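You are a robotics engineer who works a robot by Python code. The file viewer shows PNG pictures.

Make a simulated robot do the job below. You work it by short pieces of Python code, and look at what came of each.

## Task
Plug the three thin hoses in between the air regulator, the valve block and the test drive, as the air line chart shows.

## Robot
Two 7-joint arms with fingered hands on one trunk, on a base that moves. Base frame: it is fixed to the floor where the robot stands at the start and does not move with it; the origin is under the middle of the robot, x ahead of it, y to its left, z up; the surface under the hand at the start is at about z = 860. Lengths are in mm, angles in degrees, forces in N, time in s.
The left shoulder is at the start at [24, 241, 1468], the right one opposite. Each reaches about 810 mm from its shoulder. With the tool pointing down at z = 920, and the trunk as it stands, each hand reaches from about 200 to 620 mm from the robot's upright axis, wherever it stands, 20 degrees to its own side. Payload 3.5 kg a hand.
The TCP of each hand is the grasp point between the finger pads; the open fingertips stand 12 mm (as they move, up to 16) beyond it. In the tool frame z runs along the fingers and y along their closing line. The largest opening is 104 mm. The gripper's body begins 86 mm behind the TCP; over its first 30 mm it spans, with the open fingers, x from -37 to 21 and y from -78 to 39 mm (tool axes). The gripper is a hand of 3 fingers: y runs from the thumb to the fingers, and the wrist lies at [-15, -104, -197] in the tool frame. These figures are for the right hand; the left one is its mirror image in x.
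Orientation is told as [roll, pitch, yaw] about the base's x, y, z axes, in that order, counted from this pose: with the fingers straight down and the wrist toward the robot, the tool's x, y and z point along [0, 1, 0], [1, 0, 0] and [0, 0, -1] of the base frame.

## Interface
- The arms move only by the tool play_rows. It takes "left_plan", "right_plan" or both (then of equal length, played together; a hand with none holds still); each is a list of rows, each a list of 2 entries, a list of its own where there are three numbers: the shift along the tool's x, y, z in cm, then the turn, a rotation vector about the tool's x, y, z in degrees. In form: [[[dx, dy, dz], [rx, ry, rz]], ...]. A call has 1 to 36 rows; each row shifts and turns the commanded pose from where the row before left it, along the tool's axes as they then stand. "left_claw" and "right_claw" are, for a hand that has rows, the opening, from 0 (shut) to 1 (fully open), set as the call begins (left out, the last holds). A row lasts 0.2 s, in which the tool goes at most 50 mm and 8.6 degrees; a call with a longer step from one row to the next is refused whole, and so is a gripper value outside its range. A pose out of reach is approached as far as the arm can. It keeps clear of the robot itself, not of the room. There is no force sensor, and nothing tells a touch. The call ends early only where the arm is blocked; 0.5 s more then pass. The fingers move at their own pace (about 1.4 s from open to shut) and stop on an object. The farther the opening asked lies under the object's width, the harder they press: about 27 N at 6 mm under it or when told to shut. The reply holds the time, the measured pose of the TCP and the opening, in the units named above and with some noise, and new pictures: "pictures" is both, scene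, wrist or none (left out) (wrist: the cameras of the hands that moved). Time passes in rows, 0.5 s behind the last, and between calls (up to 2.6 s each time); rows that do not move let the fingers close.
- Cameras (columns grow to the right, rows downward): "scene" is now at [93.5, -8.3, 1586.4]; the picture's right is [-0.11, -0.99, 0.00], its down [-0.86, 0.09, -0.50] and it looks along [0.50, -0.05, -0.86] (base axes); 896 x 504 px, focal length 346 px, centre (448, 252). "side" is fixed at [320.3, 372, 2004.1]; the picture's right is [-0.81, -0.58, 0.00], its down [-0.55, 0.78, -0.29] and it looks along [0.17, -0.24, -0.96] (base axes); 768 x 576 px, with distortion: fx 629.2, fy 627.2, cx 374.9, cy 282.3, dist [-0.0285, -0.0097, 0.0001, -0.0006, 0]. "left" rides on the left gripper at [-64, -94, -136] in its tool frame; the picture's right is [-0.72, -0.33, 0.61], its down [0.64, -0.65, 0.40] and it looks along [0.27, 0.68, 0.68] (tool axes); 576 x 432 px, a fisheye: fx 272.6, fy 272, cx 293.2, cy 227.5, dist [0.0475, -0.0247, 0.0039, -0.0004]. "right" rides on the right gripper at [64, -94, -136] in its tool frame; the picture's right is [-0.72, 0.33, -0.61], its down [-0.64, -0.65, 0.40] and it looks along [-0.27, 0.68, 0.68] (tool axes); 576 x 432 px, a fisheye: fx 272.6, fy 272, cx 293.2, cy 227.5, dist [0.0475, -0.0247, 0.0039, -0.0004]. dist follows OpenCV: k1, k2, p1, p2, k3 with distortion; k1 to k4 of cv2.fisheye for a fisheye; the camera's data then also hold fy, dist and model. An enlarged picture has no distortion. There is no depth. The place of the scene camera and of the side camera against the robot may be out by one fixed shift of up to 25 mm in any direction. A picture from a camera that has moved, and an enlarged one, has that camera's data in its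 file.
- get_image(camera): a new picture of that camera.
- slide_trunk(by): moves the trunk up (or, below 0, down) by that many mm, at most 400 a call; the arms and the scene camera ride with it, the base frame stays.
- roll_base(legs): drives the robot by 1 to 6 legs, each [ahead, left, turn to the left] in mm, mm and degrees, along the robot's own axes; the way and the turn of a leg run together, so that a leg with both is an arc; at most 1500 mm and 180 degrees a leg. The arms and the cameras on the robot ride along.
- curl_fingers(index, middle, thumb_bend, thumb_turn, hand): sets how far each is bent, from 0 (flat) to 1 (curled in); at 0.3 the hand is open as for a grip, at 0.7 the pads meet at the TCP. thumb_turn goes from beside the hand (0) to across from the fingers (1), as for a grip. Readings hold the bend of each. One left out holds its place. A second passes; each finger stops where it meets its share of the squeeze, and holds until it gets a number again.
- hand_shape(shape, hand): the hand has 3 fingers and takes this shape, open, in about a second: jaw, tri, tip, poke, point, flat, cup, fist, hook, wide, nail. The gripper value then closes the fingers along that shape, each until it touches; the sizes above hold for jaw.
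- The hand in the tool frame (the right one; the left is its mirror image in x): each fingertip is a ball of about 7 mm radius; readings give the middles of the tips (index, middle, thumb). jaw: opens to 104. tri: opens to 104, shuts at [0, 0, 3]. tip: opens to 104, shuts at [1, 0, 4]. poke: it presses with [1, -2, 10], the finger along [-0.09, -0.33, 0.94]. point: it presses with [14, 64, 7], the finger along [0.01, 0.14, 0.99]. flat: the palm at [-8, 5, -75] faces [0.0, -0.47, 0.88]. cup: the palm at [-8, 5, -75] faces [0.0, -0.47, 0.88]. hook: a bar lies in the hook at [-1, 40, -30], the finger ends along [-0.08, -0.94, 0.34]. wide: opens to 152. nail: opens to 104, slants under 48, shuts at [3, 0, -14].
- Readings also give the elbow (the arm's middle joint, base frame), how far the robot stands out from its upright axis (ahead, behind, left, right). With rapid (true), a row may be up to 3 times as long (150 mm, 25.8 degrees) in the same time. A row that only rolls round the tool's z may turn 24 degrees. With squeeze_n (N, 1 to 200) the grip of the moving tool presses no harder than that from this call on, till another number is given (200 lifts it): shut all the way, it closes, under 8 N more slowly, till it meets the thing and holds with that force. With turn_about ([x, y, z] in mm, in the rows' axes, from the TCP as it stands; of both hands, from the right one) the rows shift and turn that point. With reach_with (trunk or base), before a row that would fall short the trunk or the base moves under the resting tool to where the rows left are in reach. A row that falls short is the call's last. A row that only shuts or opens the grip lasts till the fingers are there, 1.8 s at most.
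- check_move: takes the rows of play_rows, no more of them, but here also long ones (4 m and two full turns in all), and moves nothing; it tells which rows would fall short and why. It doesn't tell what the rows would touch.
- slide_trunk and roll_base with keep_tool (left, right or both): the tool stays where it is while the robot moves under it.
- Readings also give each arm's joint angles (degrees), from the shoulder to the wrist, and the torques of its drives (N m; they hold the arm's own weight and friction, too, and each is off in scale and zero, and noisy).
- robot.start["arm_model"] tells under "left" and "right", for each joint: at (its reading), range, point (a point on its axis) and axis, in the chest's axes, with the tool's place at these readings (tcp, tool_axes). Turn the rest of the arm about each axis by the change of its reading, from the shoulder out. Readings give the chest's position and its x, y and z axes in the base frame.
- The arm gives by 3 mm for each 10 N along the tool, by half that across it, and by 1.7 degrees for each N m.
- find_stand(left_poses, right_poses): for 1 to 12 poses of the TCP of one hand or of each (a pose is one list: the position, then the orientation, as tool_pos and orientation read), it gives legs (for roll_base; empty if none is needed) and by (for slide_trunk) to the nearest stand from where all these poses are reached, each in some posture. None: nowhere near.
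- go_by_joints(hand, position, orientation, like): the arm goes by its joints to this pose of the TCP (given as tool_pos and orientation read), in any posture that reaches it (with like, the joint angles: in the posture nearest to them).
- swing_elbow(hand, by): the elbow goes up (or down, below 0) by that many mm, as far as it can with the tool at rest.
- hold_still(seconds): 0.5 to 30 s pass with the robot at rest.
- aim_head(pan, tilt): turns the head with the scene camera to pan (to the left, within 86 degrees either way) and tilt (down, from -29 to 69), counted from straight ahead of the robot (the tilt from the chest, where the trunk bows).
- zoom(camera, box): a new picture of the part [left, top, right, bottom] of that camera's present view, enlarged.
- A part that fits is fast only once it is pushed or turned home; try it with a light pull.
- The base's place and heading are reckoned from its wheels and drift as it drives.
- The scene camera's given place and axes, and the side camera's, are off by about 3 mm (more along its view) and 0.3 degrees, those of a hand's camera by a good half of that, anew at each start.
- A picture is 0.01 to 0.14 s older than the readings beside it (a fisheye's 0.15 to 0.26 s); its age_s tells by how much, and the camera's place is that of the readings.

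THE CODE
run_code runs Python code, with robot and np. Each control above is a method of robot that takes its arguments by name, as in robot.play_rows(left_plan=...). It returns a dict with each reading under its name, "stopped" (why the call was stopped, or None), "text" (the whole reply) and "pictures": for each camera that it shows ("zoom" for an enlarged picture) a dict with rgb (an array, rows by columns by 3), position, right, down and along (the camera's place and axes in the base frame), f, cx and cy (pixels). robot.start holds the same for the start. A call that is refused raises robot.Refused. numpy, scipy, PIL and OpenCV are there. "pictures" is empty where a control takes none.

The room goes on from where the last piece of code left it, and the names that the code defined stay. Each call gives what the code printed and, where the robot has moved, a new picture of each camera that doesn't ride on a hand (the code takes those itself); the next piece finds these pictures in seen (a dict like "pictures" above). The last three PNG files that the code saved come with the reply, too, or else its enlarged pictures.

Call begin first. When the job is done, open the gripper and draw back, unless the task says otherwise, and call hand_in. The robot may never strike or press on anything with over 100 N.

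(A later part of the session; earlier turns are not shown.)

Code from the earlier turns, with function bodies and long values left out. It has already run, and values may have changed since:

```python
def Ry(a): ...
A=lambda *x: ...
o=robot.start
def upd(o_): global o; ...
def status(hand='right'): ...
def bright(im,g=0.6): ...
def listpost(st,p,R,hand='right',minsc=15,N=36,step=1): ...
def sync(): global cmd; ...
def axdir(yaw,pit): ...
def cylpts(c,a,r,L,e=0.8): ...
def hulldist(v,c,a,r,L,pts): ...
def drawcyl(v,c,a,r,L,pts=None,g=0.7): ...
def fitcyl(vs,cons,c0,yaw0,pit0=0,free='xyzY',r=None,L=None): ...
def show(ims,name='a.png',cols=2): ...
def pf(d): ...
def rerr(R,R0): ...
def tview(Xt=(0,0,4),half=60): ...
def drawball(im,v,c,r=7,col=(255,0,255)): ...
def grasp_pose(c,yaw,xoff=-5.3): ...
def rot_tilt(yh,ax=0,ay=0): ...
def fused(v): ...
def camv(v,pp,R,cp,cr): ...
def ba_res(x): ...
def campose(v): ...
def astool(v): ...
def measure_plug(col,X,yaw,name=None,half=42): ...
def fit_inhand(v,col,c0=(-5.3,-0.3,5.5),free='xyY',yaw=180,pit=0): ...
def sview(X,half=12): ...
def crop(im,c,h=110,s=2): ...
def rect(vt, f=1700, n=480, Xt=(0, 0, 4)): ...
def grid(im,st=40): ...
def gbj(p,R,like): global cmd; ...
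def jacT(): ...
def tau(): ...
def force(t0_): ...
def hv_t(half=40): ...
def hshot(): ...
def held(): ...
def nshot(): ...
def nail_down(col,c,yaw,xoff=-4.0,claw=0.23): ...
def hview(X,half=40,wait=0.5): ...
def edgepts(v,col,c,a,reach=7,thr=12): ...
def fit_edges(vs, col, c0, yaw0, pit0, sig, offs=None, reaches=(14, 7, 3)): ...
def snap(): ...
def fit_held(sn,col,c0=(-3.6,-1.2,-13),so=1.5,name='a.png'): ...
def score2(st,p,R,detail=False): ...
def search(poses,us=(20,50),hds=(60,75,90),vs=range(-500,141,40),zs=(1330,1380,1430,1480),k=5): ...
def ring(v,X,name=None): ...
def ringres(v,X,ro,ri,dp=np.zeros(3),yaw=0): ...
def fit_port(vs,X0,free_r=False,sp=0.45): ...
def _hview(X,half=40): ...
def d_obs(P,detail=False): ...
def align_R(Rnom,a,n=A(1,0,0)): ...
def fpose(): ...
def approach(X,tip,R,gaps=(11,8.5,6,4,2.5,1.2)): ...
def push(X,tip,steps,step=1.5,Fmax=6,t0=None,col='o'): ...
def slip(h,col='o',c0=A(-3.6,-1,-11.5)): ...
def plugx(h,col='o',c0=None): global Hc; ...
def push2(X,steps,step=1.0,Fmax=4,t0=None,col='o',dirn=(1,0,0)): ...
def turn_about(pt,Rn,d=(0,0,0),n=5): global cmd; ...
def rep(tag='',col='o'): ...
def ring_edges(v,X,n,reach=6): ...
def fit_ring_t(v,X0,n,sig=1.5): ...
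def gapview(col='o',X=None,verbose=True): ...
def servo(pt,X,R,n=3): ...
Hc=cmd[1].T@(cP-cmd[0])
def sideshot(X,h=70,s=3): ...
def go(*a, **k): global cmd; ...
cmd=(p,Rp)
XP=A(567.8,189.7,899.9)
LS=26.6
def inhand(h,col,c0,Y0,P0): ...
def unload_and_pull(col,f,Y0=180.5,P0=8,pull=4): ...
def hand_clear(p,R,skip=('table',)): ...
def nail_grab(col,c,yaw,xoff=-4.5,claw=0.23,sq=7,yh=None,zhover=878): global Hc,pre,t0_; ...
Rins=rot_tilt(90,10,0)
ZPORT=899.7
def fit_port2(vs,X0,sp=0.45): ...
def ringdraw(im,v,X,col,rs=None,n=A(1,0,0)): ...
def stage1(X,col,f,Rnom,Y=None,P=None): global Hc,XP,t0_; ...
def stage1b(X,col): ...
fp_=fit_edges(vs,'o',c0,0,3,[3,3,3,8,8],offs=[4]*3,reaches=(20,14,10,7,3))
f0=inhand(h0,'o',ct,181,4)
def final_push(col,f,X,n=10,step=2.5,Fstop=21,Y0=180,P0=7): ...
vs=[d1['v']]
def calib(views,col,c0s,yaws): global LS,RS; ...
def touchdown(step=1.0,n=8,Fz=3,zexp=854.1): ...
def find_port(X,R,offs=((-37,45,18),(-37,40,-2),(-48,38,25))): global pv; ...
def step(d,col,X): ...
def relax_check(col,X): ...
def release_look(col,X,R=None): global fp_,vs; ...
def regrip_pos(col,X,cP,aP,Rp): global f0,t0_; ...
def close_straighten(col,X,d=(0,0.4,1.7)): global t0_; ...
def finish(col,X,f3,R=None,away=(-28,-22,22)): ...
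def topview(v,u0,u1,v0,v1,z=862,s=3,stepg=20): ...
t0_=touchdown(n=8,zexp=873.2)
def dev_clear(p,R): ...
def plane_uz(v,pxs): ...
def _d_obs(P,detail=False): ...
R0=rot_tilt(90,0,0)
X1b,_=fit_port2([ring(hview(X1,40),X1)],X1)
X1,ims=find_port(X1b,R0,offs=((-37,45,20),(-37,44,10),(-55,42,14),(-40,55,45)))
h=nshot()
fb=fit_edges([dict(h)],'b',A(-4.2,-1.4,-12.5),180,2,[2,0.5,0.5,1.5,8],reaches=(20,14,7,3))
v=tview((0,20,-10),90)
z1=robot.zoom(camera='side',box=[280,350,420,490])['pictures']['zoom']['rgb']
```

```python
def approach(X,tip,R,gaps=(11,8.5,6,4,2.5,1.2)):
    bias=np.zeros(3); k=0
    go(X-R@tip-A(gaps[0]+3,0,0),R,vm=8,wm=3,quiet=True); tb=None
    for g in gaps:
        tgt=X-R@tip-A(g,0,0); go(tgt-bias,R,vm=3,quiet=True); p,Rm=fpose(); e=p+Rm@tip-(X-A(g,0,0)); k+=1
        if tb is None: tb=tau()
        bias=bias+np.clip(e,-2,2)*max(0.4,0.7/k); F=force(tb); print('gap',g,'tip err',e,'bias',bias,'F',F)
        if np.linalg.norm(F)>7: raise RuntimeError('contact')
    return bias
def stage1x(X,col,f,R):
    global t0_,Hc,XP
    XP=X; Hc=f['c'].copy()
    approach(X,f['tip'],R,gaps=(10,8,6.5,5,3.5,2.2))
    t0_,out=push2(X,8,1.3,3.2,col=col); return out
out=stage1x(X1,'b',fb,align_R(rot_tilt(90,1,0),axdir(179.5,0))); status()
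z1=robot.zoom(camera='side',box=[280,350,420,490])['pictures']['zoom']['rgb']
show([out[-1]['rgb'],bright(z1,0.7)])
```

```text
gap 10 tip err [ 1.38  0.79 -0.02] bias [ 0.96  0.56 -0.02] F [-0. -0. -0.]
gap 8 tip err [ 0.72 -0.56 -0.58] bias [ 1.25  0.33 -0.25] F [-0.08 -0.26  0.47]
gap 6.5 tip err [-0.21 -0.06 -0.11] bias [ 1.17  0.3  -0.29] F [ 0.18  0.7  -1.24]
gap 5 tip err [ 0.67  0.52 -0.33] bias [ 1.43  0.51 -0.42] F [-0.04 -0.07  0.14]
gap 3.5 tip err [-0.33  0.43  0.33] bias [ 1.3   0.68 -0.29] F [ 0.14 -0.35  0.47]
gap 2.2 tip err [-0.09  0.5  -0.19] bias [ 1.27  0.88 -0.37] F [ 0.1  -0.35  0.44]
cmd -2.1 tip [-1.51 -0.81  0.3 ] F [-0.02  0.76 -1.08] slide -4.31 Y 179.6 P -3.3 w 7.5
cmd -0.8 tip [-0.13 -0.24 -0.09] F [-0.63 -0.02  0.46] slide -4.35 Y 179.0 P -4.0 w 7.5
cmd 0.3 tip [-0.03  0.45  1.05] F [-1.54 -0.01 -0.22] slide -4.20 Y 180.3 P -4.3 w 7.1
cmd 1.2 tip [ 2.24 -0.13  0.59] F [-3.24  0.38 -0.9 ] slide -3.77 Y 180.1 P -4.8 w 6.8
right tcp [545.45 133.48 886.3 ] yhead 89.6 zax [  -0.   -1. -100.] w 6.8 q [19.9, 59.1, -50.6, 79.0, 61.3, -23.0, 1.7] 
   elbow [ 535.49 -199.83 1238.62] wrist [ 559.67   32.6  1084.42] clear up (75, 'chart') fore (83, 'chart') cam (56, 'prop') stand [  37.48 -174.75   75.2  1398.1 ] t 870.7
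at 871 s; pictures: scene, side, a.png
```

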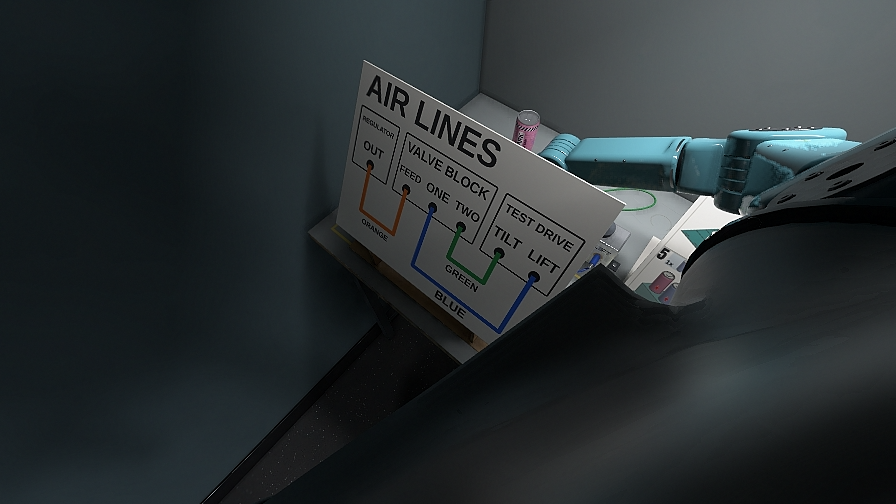

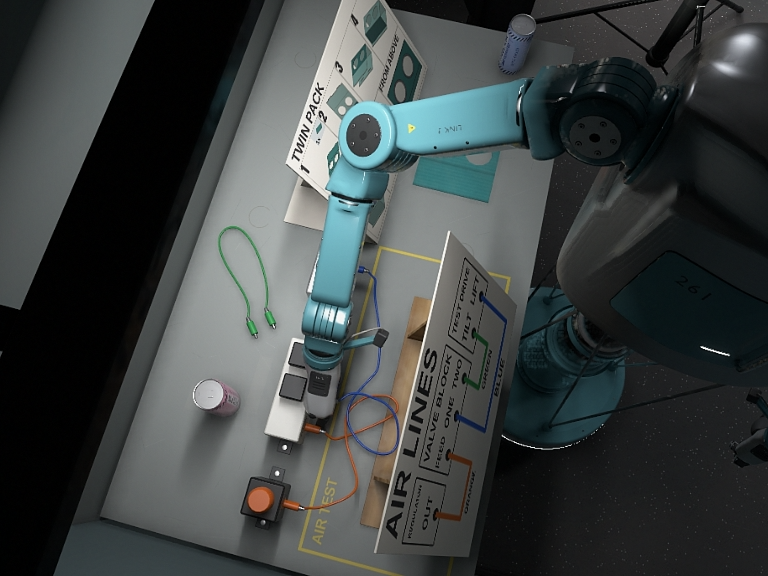

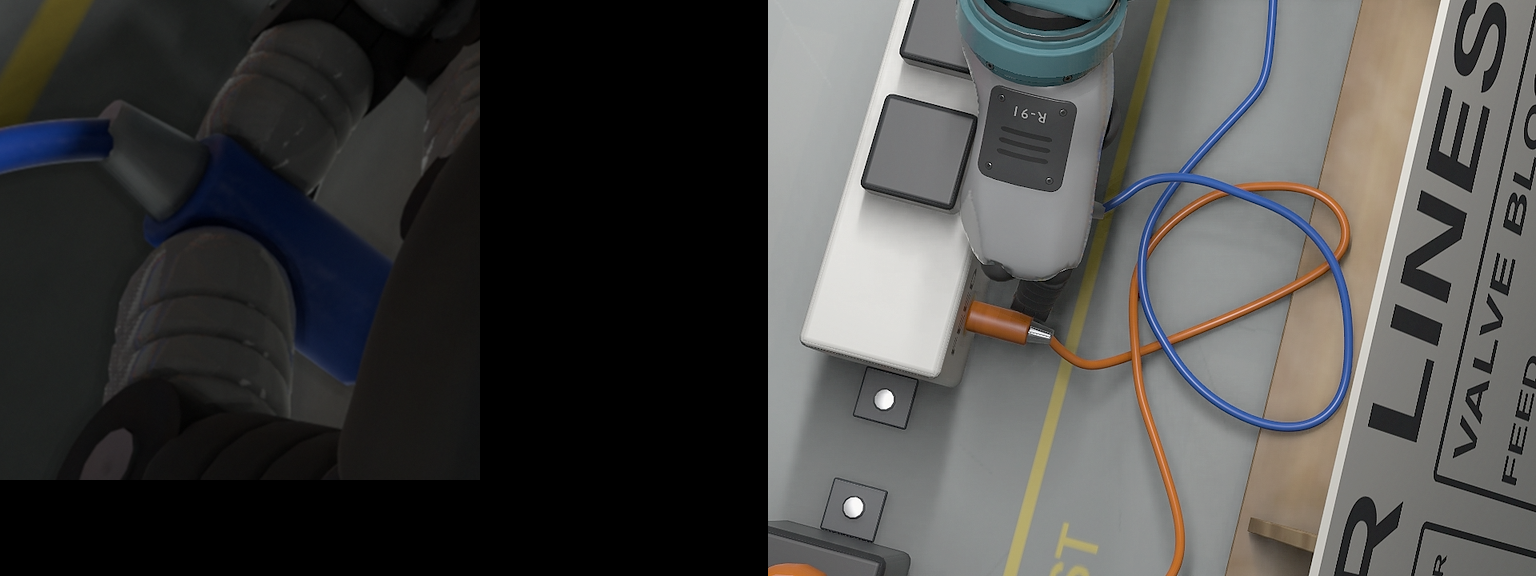

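```python
go(d=(0,0,0.8),claw=0.0,squeeze_n=12,hold=3,quiet=True); print('w',o['right_gripper_width'])
out=[]
for k in range(6):
    f=step((1.6,0,0),'b',X1)
    if force(t0_)[0]<-10.3 or o['right_gripper_width']<4.5: break
show(out[-3:],cols=3); status()
```

```text
w 6.0
tip [2.15 0.67 0.59] F [-3.3   0.02 -0.44] c [ -3.14  -0.63 -12.51] Y 180.0 P -4.6 w 6.0
tip [2.23 0.06 0.97] F [-4.89  0.49 -1.22] c [ -2.97  -0.59 -12.36] Y 180.5 P -3.6 w 5.9
tip [2.72 0.83 0.61] F [-5.75  1.27 -1.56] c [ -2.67  -0.49 -12.4 ] Y 179.8 P -4.2 w 5.9
tip [3.3  0.02 0.76] F [-6.38  2.   -2.74] c [ -2.28  -0.65 -12.47] Y 180.7 P -4.7 w 5.9
tip [3.39 0.58 1.28] F [-8.78  0.97 -1.49] c [ -1.95  -0.61 -12.46] Y 180.4 P -4.6 w 5.9
tip [ 4.25 -0.02  0.84] F [-10.46   1.32  -1.23] c [ -1.43  -0.56 -12.52] Y 179.6 P -5.6 w 5.9
right tcp [549.94 133.45 886.4 ] yhead 89.6 zax [  -0.   -2. -100.] w 5.9 q [20.8, 59.3, -51.4, 77.6, 64.9, -22.5, -1.7] 
   elbow [ 535.75 -197.94 1240.08] wrist [ 565.79   32.73 1084.29] clear up (74, 'chart') fore (84, 'chart') cam (61, 'prop') stand [  37.48 -174.75   75.2  1397.6 ] t 877.3
at 877 s; pictures: scene, side, a.png
```

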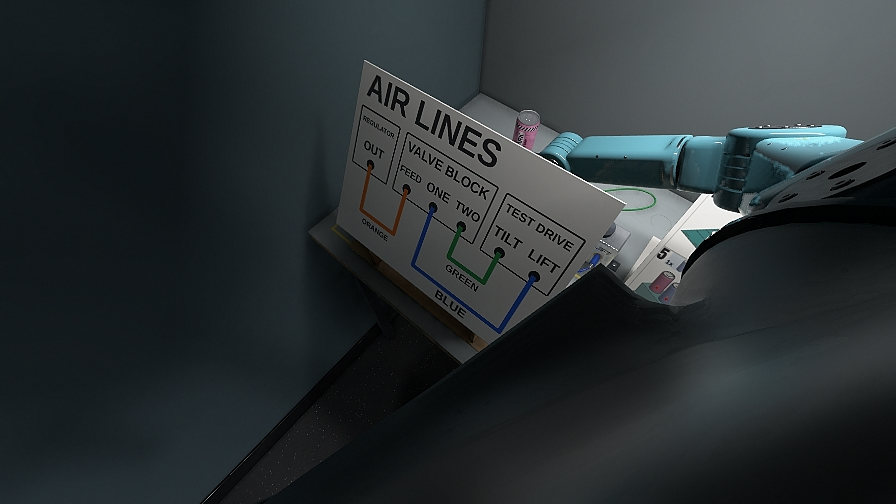

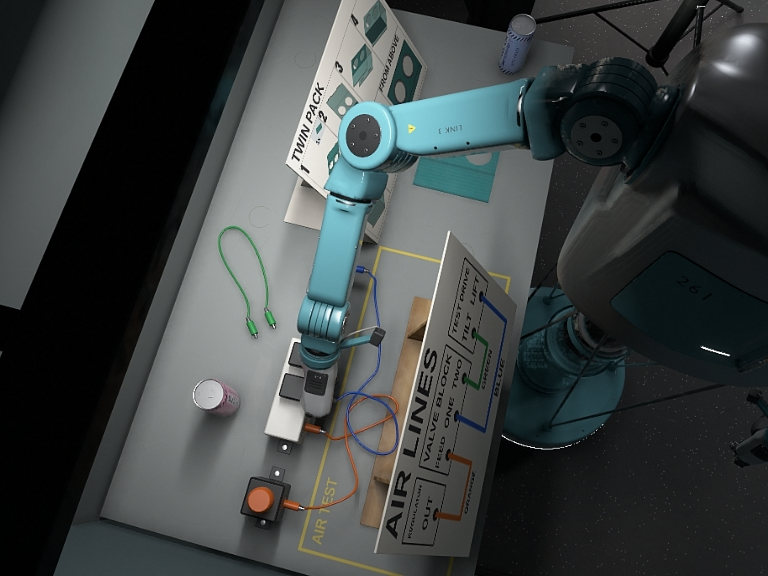

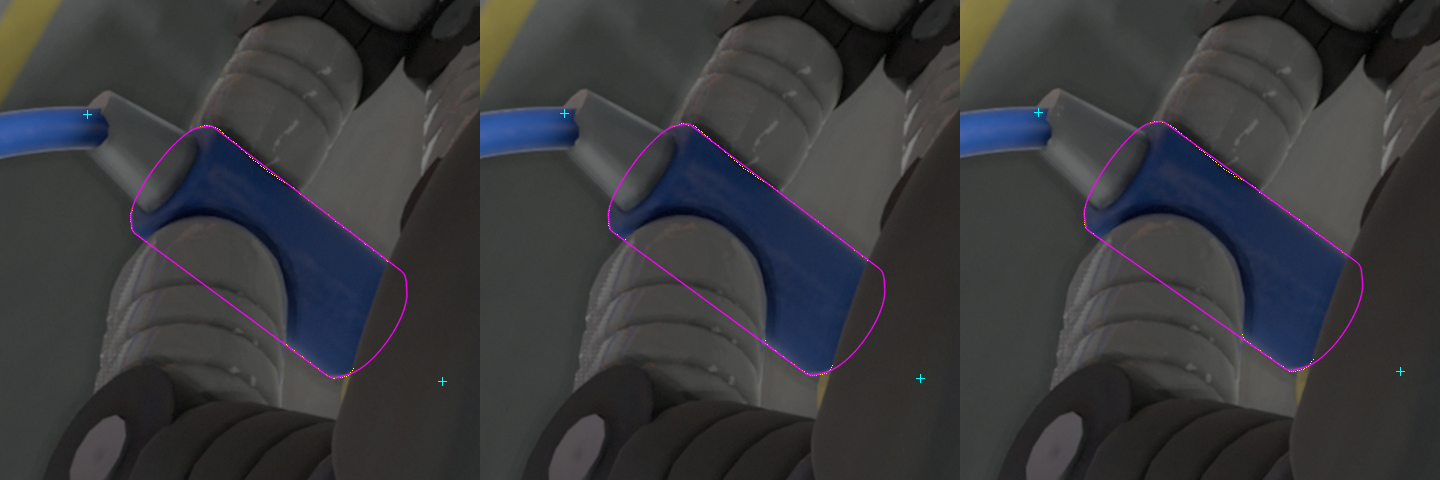

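```python
print(o['right_fingertips'])
f=relax_check('b',X1); print(o['right_fingertips'])
show(out[-3:],cols=3)
```

```text
[[3.7, 8.6, -14.0], [-8.8, -3.6, -57.8], [3.9, -11.7, -15.1]]
relaxed
tip [0.42 0.43 0.92] F [ 0.34  0.96 -1.25] c [  0.2   -0.55 -12.49] Y 179.0 P -4.0 w 5.9
pull
tip [0.42 0.57 1.37] F [ 2.23  0.65 -1.18] c [ -0.02  -0.55 -12.45] Y 178.9 P -4.8 w 5.9
[[2.8, 8.0, -14.5], [-8.8, -3.6, -57.8], [1.7, -11.8, -16.3]]
at 882 s; pictures: scene, side, a.png
```

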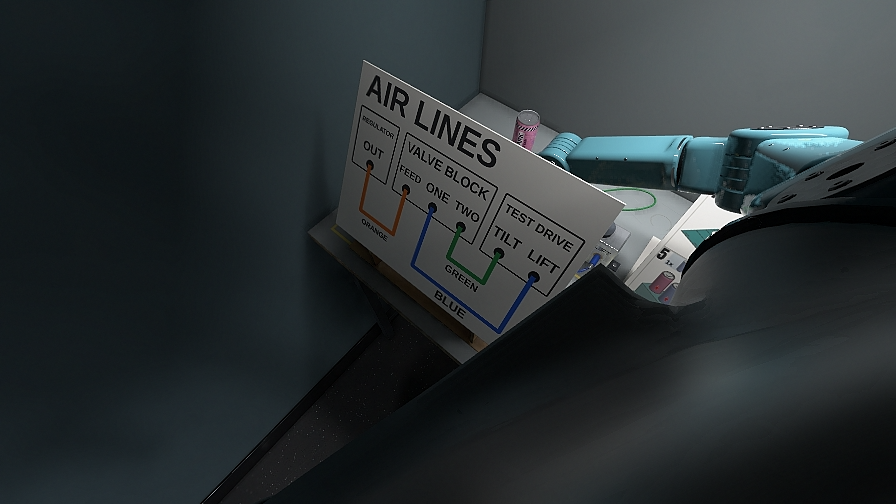

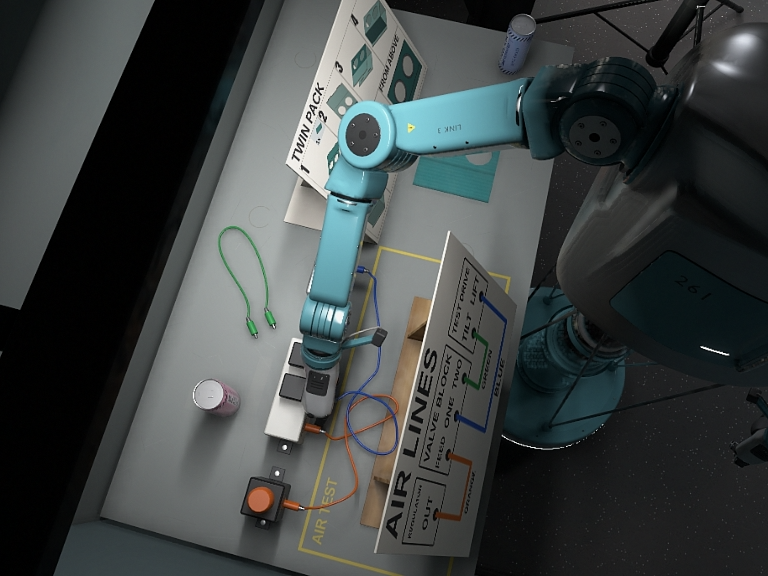

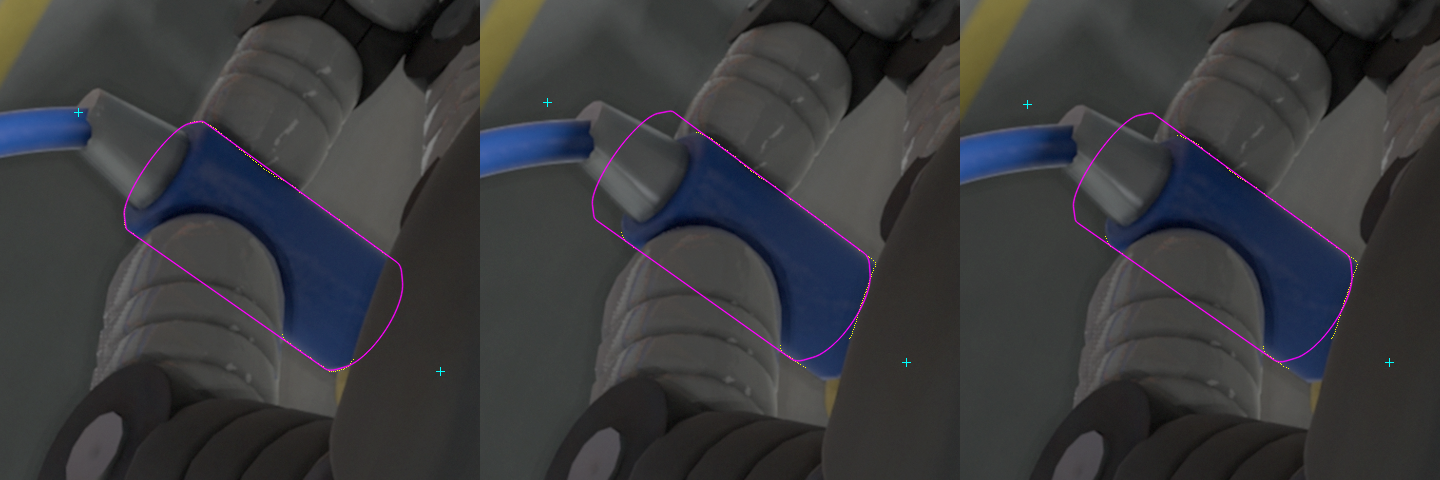

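```python
Hc=A(-3.2,-0.6,-12.5)
f=step((1.5,0,0),'b',X1)
turn_about(A(3,-1.5,-13),cmd[1]@Ry(-5),d=(0.5,0,0.5),n=5); print(force(t0_))
def step2(d,col,X,P0):
    global Hc
    go(d=d,vm=3,quiet=True,lim=25); p,Rm=fpose(); F=force(t0_); h=nshot()
    best=None
    for dx in (0,-1.2,1.2):
        f=inhand(h,col,Hc+A(dx,0,0),180,P0); sc=f['med'][0]
        if best is None or sc<best[0]: best=(sc,f)
    f=best[1]; Hc=A(f['c'][0],Hc[1],Hc[2]); out.append(f['ims'][0])
    print('tip',p+Rm@f['tip']-X,'F',F,'c',f['c'],'Y %.1f P %.1f'%(f['Y'],f['P']),'med',f['med'],'w',o['right_gripper_width']); return f
f=step2((0,0,0),'b',X1,1); Fb=force(t0_)
for k in range(5):
    f=step2((1.6,0,0),'b',X1,1)
    if force(t0_)[0]<-11 or o['right_gripper_width']<4.5: break
show(out[-3:],cols=3); status()
```

```text
tip [4.33 0.89 1.26] F [-2.94 -0.31 -1.01] c [ -3.9   -0.46 -12.54] Y 179.6 P -4.3 w 5.9
[-3.11  0.3  -2.21]
tip [4.27 0.53 0.75] F [-2.72  1.69 -3.83] c [ -3.6   -0.71 -12.16] Y 179.7 P 1.2 med [0.22] w 5.9
tip [4.27 0.53 0.65] F [-4.29  0.68 -2.43] c [ -3.29  -0.73 -12.07] Y 179.5 P 1.1 med [0.19] w 5.9
tip [4.28 1.06 0.89] F [-6.59  1.86 -3.54] c [ -2.76  -0.77 -12.08] Y 179.6 P 1.0 med [0.21] w 5.9
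tip [4.35 0.89 0.94] F [-8.84  2.05 -3.36] c [ -2.09  -0.84 -12.12] Y 180.0 P 0.9 med [0.28] w 5.9
tip [4.75 0.42 0.3 ] F [-10.04   0.92  -2.34] c [ -1.28  -0.84 -12.05] Y 179.8 P 0.9 med [0.23] w 5.9
tip [4.9  0.27 0.57] F [-11.35   1.81  -2.85] c [ -0.65  -0.95 -12.04] Y 180.5 P 1.1 med [0.21] w 5.9
right tcp [552.09 134.01 887.  ] yhead 89.9 zax [   8.   -1. -100.] w 5.9 q [17.9, 58.6, -47.9, 80.7, 49.9, -24.4, 8.4] 
   elbow [ 531.88 -204.75 1236.17] wrist [ 551.59   31.22 1086.79] clear up (76, 'chart') fore (79, 'chart') cam (52, 'prop') stand [  37.48 -174.75   75.2  1398.8 ] t 889.2
at 889 s; pictures: scene, side, a.png
```

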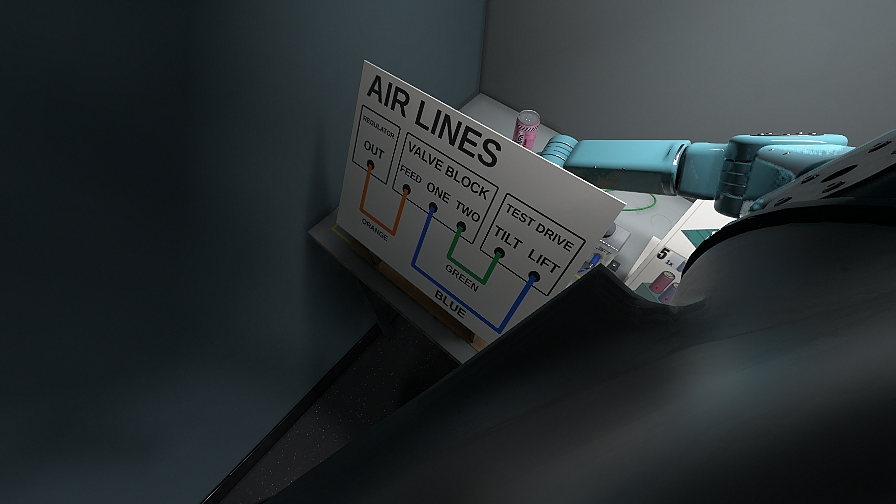

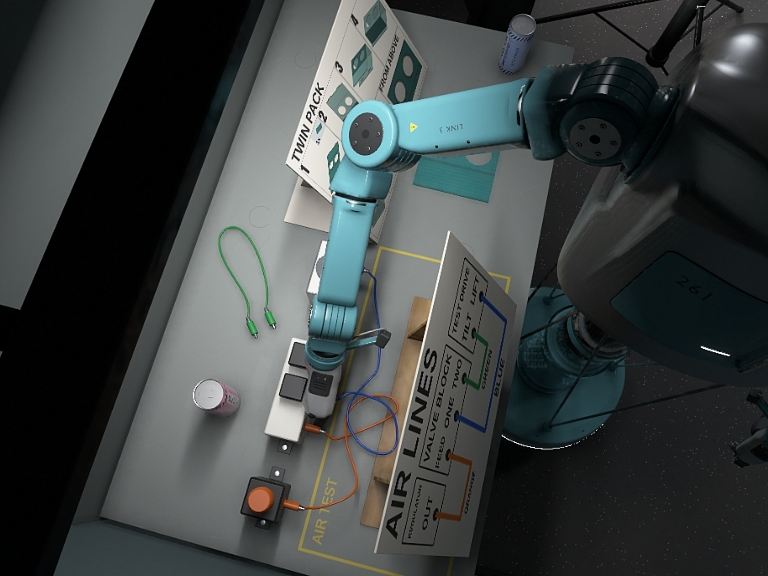

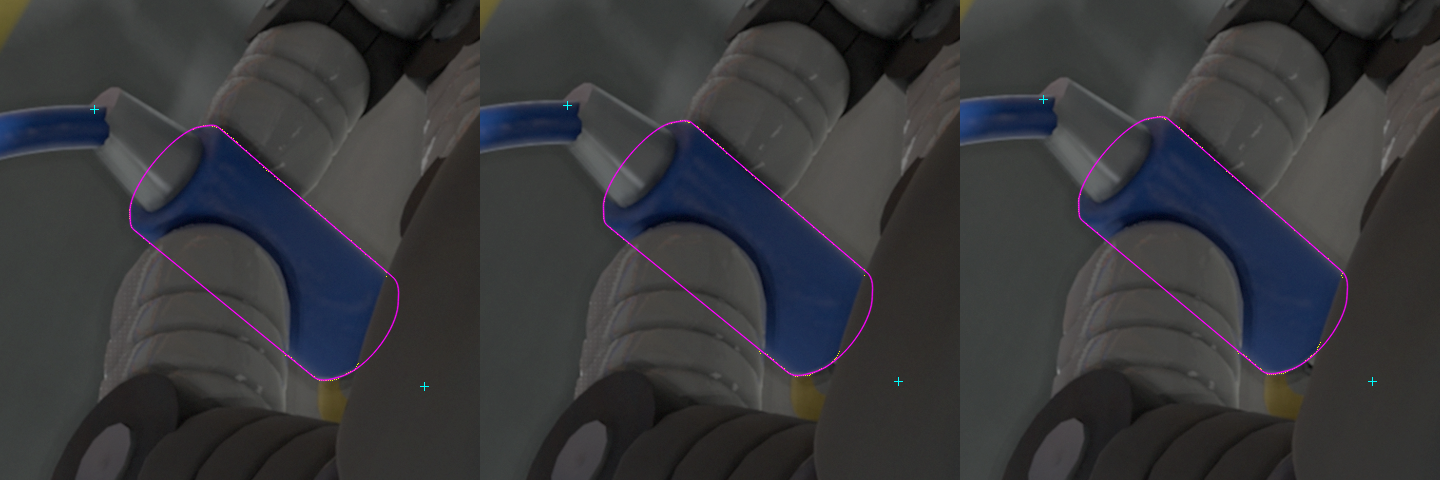

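```python
for k in range(7):
    F=force(t0_)
    if F[0]>-1.0: break
    go(d=(-min(3,max(1,-F[0]/1.8)),0,0),vm=3,quiet=True,lim=25,hold=1)
print(force(t0_))
def release_look(col,X,R=None,claw=0.22,dv=0):
    global vs,fp_
    R=Rins if R is None else R
    go(claw=claw,hold=5,quiet=True); h=nshot(); print('open',o['right_gripper_width'],force(t0_))
    go(d=(-2,dv,12),vm=4,quiet=True)
    go(d=(-2,0,21),vm=6,quiet=True,claw=0.22)
    c0=X-A(17.3,0,0.7)
    go(X+A(-27,-19,19),R,vm=8,quiet=True); vs=[hview(c0,40)]
    go(X+A(-26,-24,27),R,vm=8,quiet=True); vs.append(hview(c0,40))
    fp_=fit_edges(vs,col,c0,0,2,[1,0.7,0.7,2.5,2.5],offs=[8]*2,reaches=(10,7,3))
    print(fp_['c']-X, fp_['tip']-X, fp_['off']); show([h['rgb']]+fp_['ims'],cols=3)
release_look('b',X1,rot_tilt(90,4,-3),claw=0.18,dv=-1); status()
```

```text
[-0.44  1.41 -1.9 ]
open 18.9 [ 0.23  1.1  -1.18]
c [551.66 133.08 898.86] Y 0.5 P 3.2 tip [573.93 133.28 900.1 ] sd [0.52 0.38 0.42 0.55 0.85] n [306, 288] med [0.27, 0.21]
[-17.44  -0.09  -0.82] [4.83 0.11 0.41] [[-0.08  0.15]
 [-1.84  1.37]]
right tcp [544.71 109.3  925.9 ] yhead 90.1 zax [   5.   -7. -100.] w 21.4 q [15.1, 66.8, -45.4, 92.8, 51.6, -31.0, 13.4] 
   elbow [ 550.1  -224.96 1269.11] wrist [ 548.34   19.13 1131.98] clear up (102, 'chart') fore (85, 'chart') cam (56, 'rib') stand [  37.48 -174.75   75.2  1398.5 ] t 898.6
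at 899 s; pictures: scene, side, a.png
```

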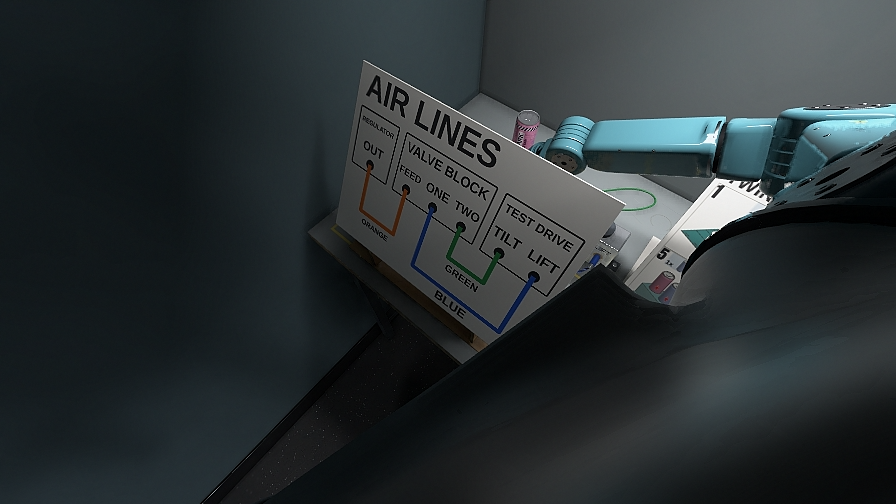

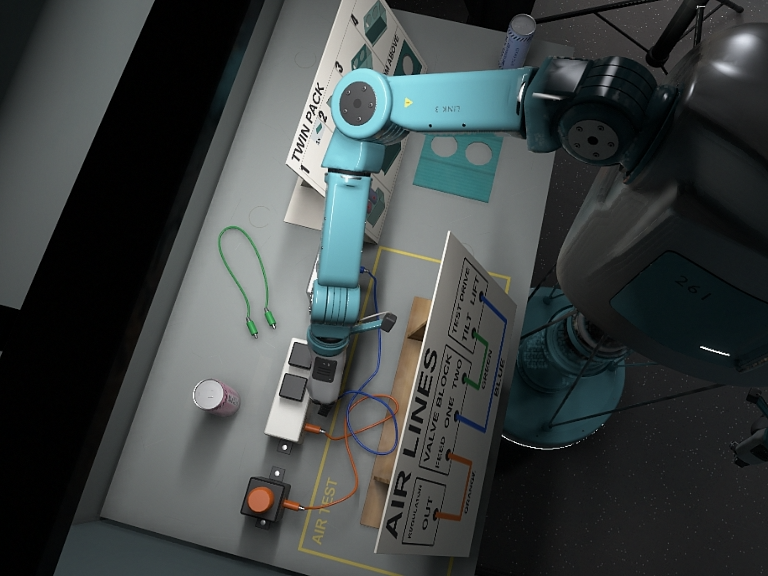

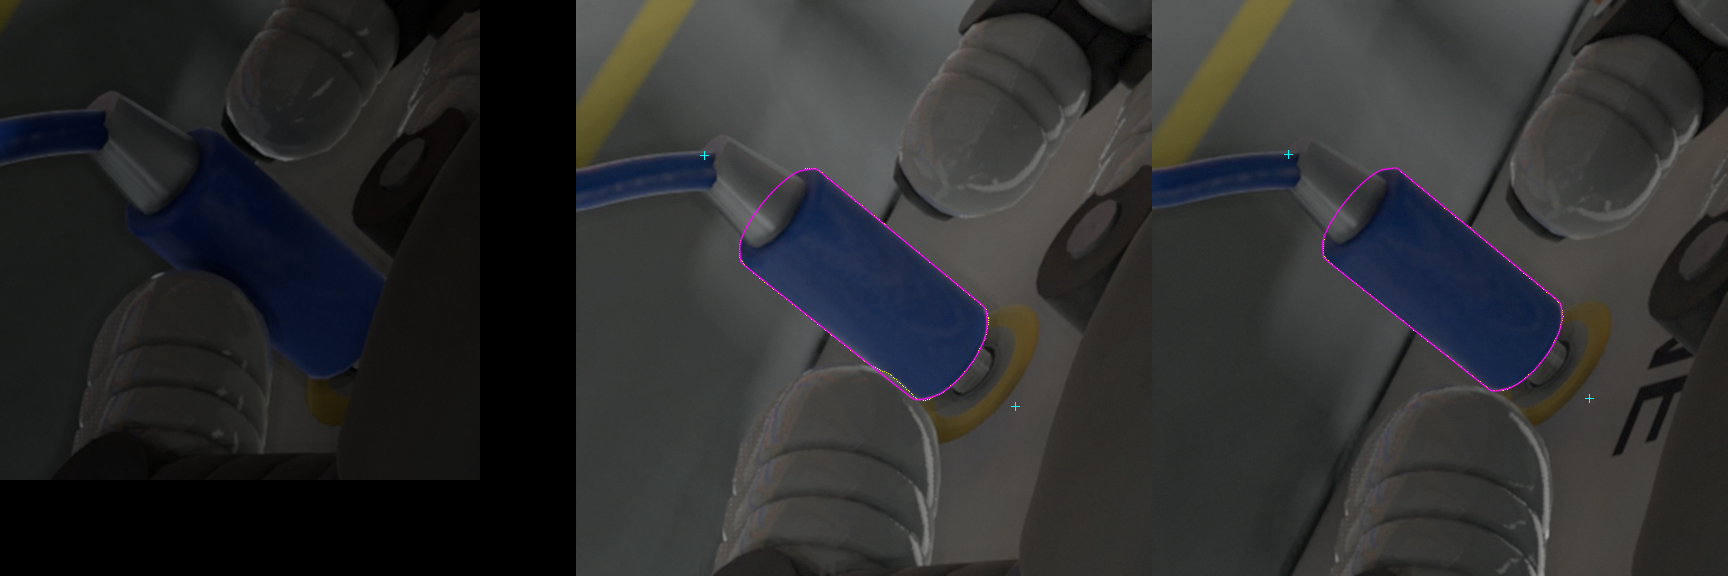

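```python
Rp1=rot_tilt(90,-1,-11); print(hand_clear((547,133,885),Rp1)[:2])
go(claw=0.2,hold=2,quiet=True)
cor=regrip_pos('b',X1,X1+A(-17.5,-0.2,-0.9),axdir(0.5,3.2),Rp1); print(o['right_fingertips'])
z1=robot.zoom(camera='side',box=[290,380,370,460])['pictures']['zoom']['rgb']
show(f0['ims']+[bright(z1,0.7)])
```

```text
(40.1, 'rib')
err [-0.05  0.31 -0.31]
expected in hand [ -6.52  -1.   -13.33] [-0.99  0.01  0.13]
[ -6.84  -0.58 -13.89] 179.55216693789038 8.331579999606545 rear [  2.56  -0.66 -15.26] world corr [0.25 0.12 1.03]
right tcp [548.23 134.01 884.5 ] yhead 89.9 zax [ 19.   2. -98.] w 21.3 q [11.9, 56.1, -42.0, 85.2, 28.7, -27.5, 21.0] 
   elbow [ 522.17 -215.09 1220.82] wrist [ 524.87   26.46 1079.28] clear up (74, 'chart') fore (69, 'chart') cam (32, 'prop') stand [  37.48 -174.75   75.2  1398.5 ] t 905.8
[[2.0, 18.5, -13.5], [-9.5, -3.9, -47.0], [2.9, -17.9, -15.3]]
at 906 s; pictures: scene, side, a.png
```

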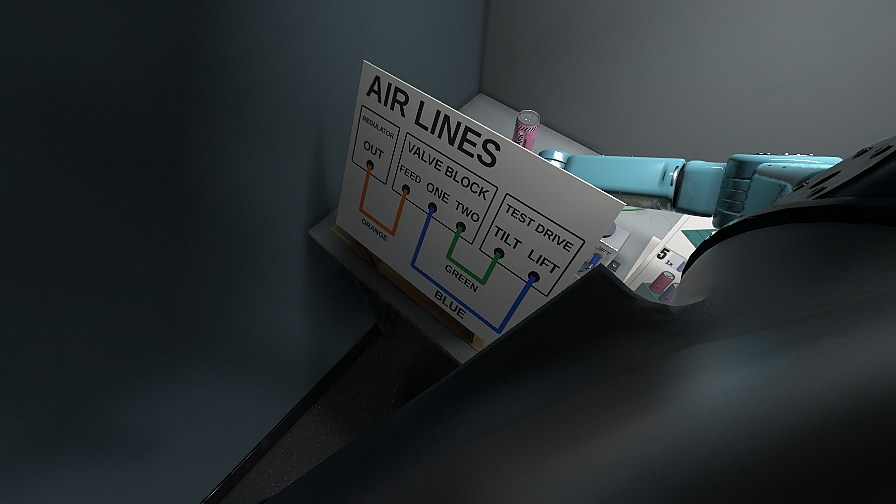

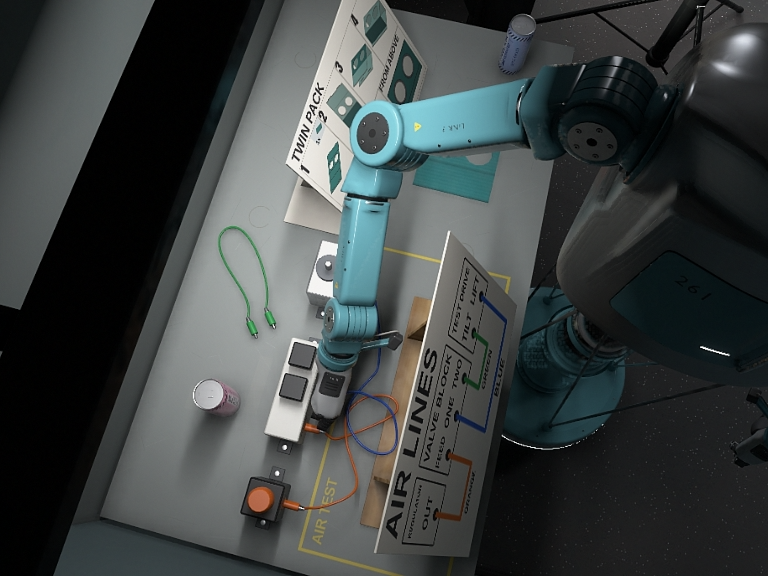

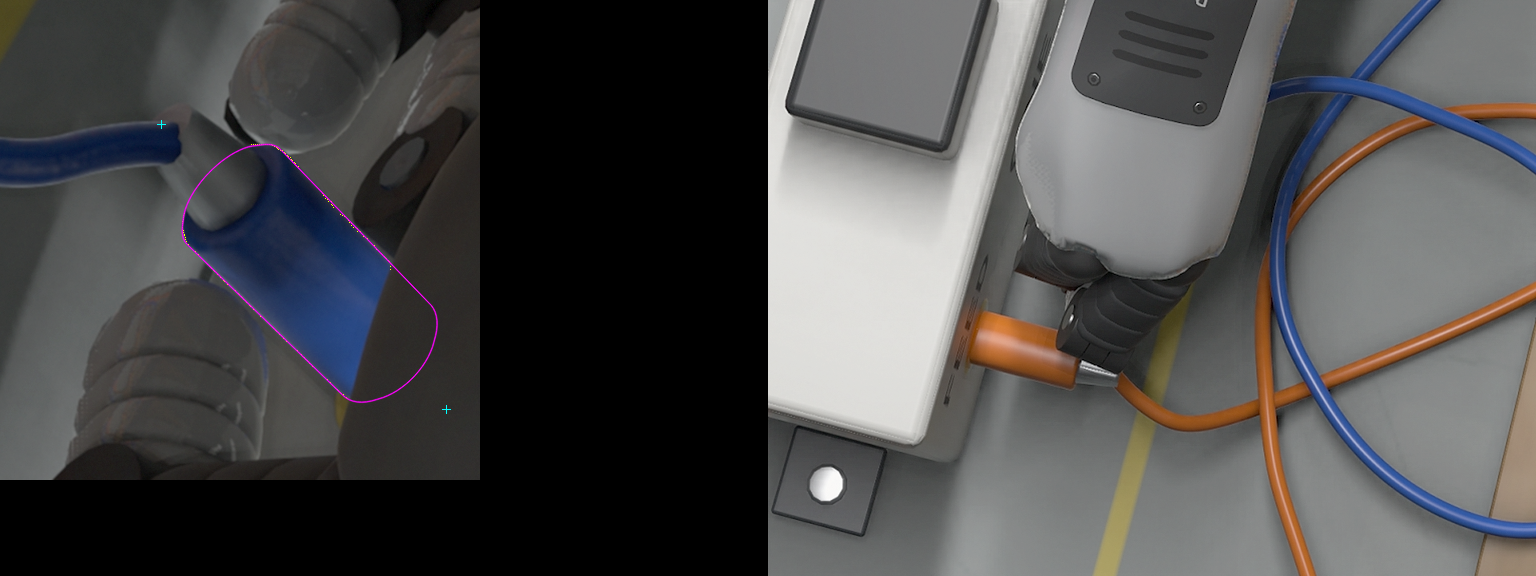

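```python
go(d=(0,0,0.6),vm=3,quiet=True)
def close_straighten(col,X,d=(0,0.4,1.7),P0=7):
    global t0_
    go(hold=1,quiet=True); t0_=tau()
    go(claw=0.0,squeeze_n=8,hold=6,quiet=True); print('w',o['right_gripper_width'],force(t0_))
    go(d=d,vm=3,quiet=True,hold=1); print(force(t0_))
    p,Rm=fpose(); h2=nshot(); f2=inhand(h2,col,f0['c'],180,P0); print(f2['c'],f2['Y'],f2['P'],'a',Rm@f2['a'],'front',p+Rm@(f2['c']+f2['a']*LS/2)-X)
    if o['right_gripper_width']<5.5: show(f2['ims']); raise RuntimeError('odd width')
    return f2
f2=close_straighten('b',X1,d=(0,0.2,1.2),P0=10)
f3,out=final_push('b',f2,X1,P0=10.5)
show(([f2['ims'][0]]+out[::2][-4:]+[out[-1]]),cols=3); status()
```

```text
w 6.1 [ 0.29 -0.19 -0.13]
[ 0.61  2.35 -4.09]
[ -6.52  -0.74 -14.15] 180.22812863279043 11.396140361610312 a [ 1.   -0.01 -0.01] front [-3.44 -0.25  0.75]
w 4.2 [-0.53  2.71 -6.86]
front [-3.17 -0.73  1.52] F [-1.92 -0.46 -2.89] c [ -7.17  -0.85 -15.52] Y 181.8 P 12.5 w 4.2
front [-3.74 -0.08  2.09] F [-5.53  0.19 -3.46] c [ -6.58  -1.19 -16.  ] Y 181.7 P 12.7 w 4.2
front [-3.58 -1.34  2.17] F [-9.02  0.39 -2.78] c [ -6.11  -1.22 -16.41] Y 181.7 P 12.8 w 4.1
front [0.34 0.15 1.56] F [-7.47 -0.46 -8.17] c [ -7.33  -0.14 -17.36] Y 180.8 P 11.2 w 0.3
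right tcp [551.63 133.65 883.9 ] yhead 90.0 zax [ 19.   2. -98.] w 0.3 q [12.5, 56.4, -42.7, 84.2, 30.0, -26.6, 20.1] 
   elbow [ 523.36 -213.85 1221.76] wrist [ 529.81   26.08 1077.64] clear up (74, 'chart') fore (72, 'chart') cam (35, 'prop') stand [  37.48 -174.75   75.2  1397.6 ] t 914.5
at 915 s; pictures: scene, side, a.png
```

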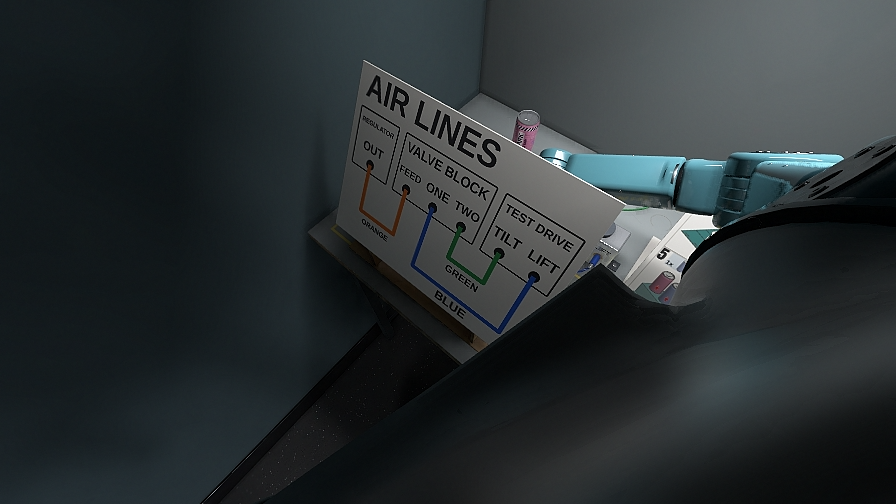

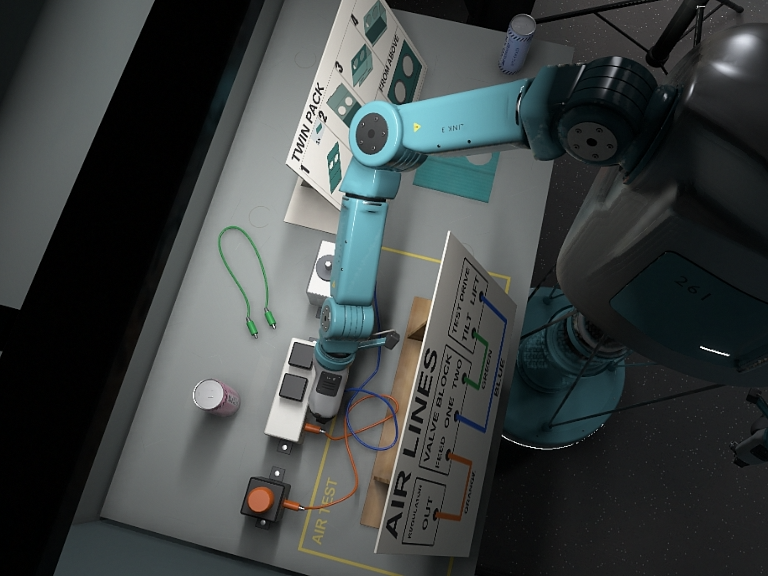

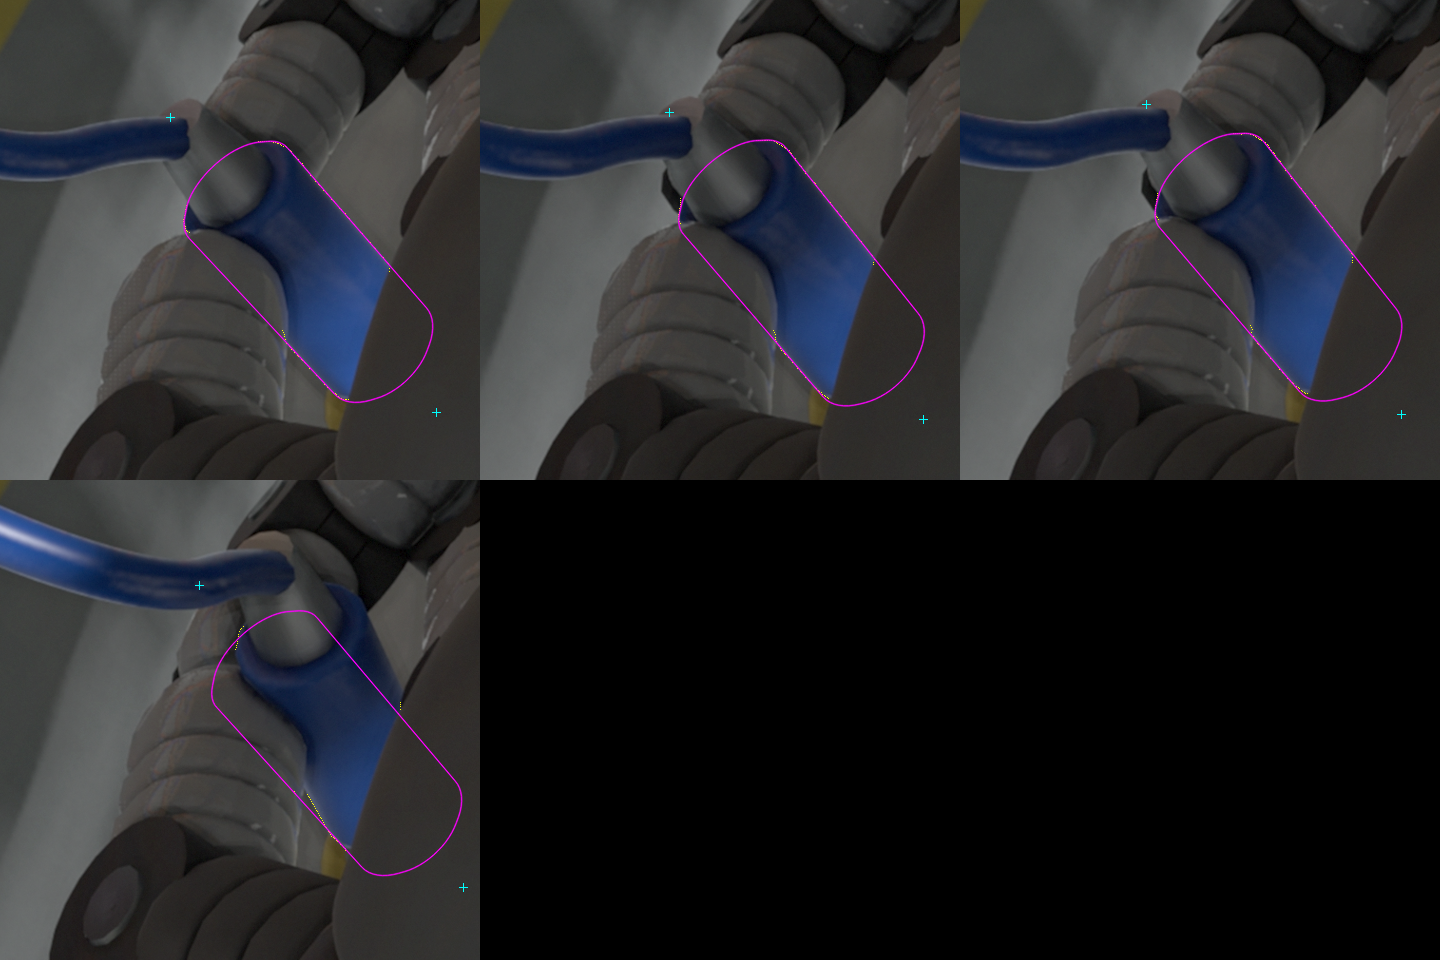

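```python
v=hview(X1-A(12,0,0),45); print(force(t0_),o['right_fingertips'])
z1=robot.zoom(camera='side',box=[290,370,370,450])['pictures']['zoom']['rgb']
h=nshot(); fq=inhand(h,'b',A(-8,0,-21),180,25); p,Rm=fpose(); print(fq['c'],fq['Y'],fq['P'],'front',p+Rm@(fq['c']+fq['a']*LS/2)-X1,Rm@fq['a'])
show([bright(v['rgb'],0.7),bright(z1,0.7),fq['ims'][0]],cols=3)
```

```text
[-5.14  1.02 -8.51] [[3.8, 0.8, -14.2], [-8.4, -3.4, -58.6], [3.4, -6.7, -14.6]]
[ -2.56   0.53 -21.76] 179.37465705838417 28.263560380843238 front [-4.2   1.05  1.54] [ 0.95  0.02 -0.3 ]
at 916 s; pictures: scene, side
```

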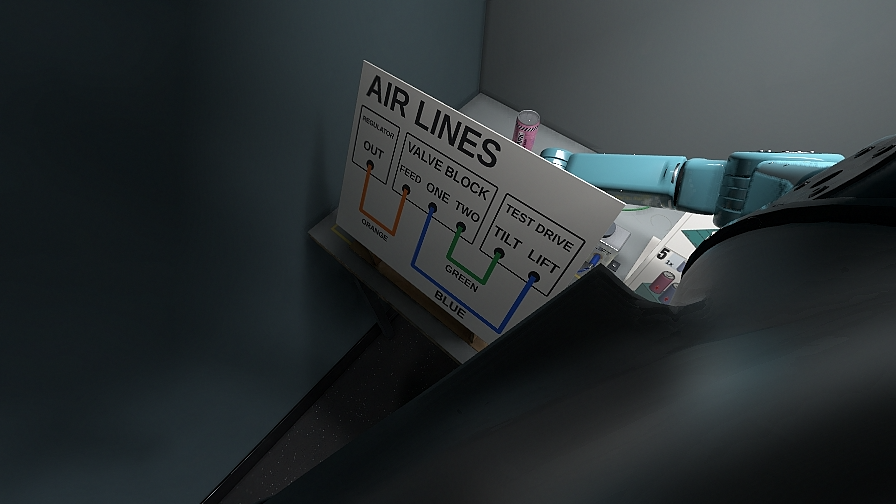

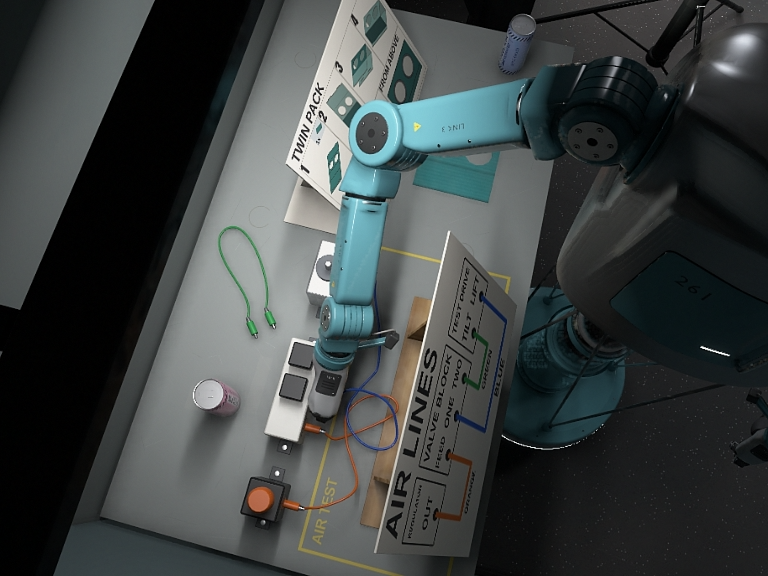

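```python
ims=[]
go(d=(-3,0,-2),vm=2,quiet=True,lim=25,hold=1); print(force(t0_)); ims.append(nshot()['rgb'])
for c in (0.04,0.08,0.12,0.19):
    go(claw=c,hold=4,quiet=True,lim=25); print(c,o['right_gripper_width'],force(t0_)); ims.append(nshot()['rgb'])
show([bright(i,0.7) for i in ims],cols=3); status()
```

```text
[-2.15  0.43 -5.99]
0.04 5.7 [-1.36 -2.36  1.84]
0.08 9.8 [ 0.09  0.01 -1.01]
0.12 12.9 [ 0.08  1.43 -1.78]
0.19 19.5 [-0.71 -0.82  0.8 ]
right tcp [552.02 133.82 884.3 ] yhead 89.9 zax [ 19.   2. -98.] w 19.5 q [12.5, 56.5, -42.5, 84.3, 30.0, -26.7, 20.1] 
   elbow [ 523.81 -214.21 1222.26] wrist [ 530.58   26.26 1079.03] clear up (74, 'chart') fore (72, 'chart') cam (35, 'prop') stand [  37.48 -174.75   75.2  1397.9 ] t 923.0
at 923 s; pictures: scene, side, a.png
```

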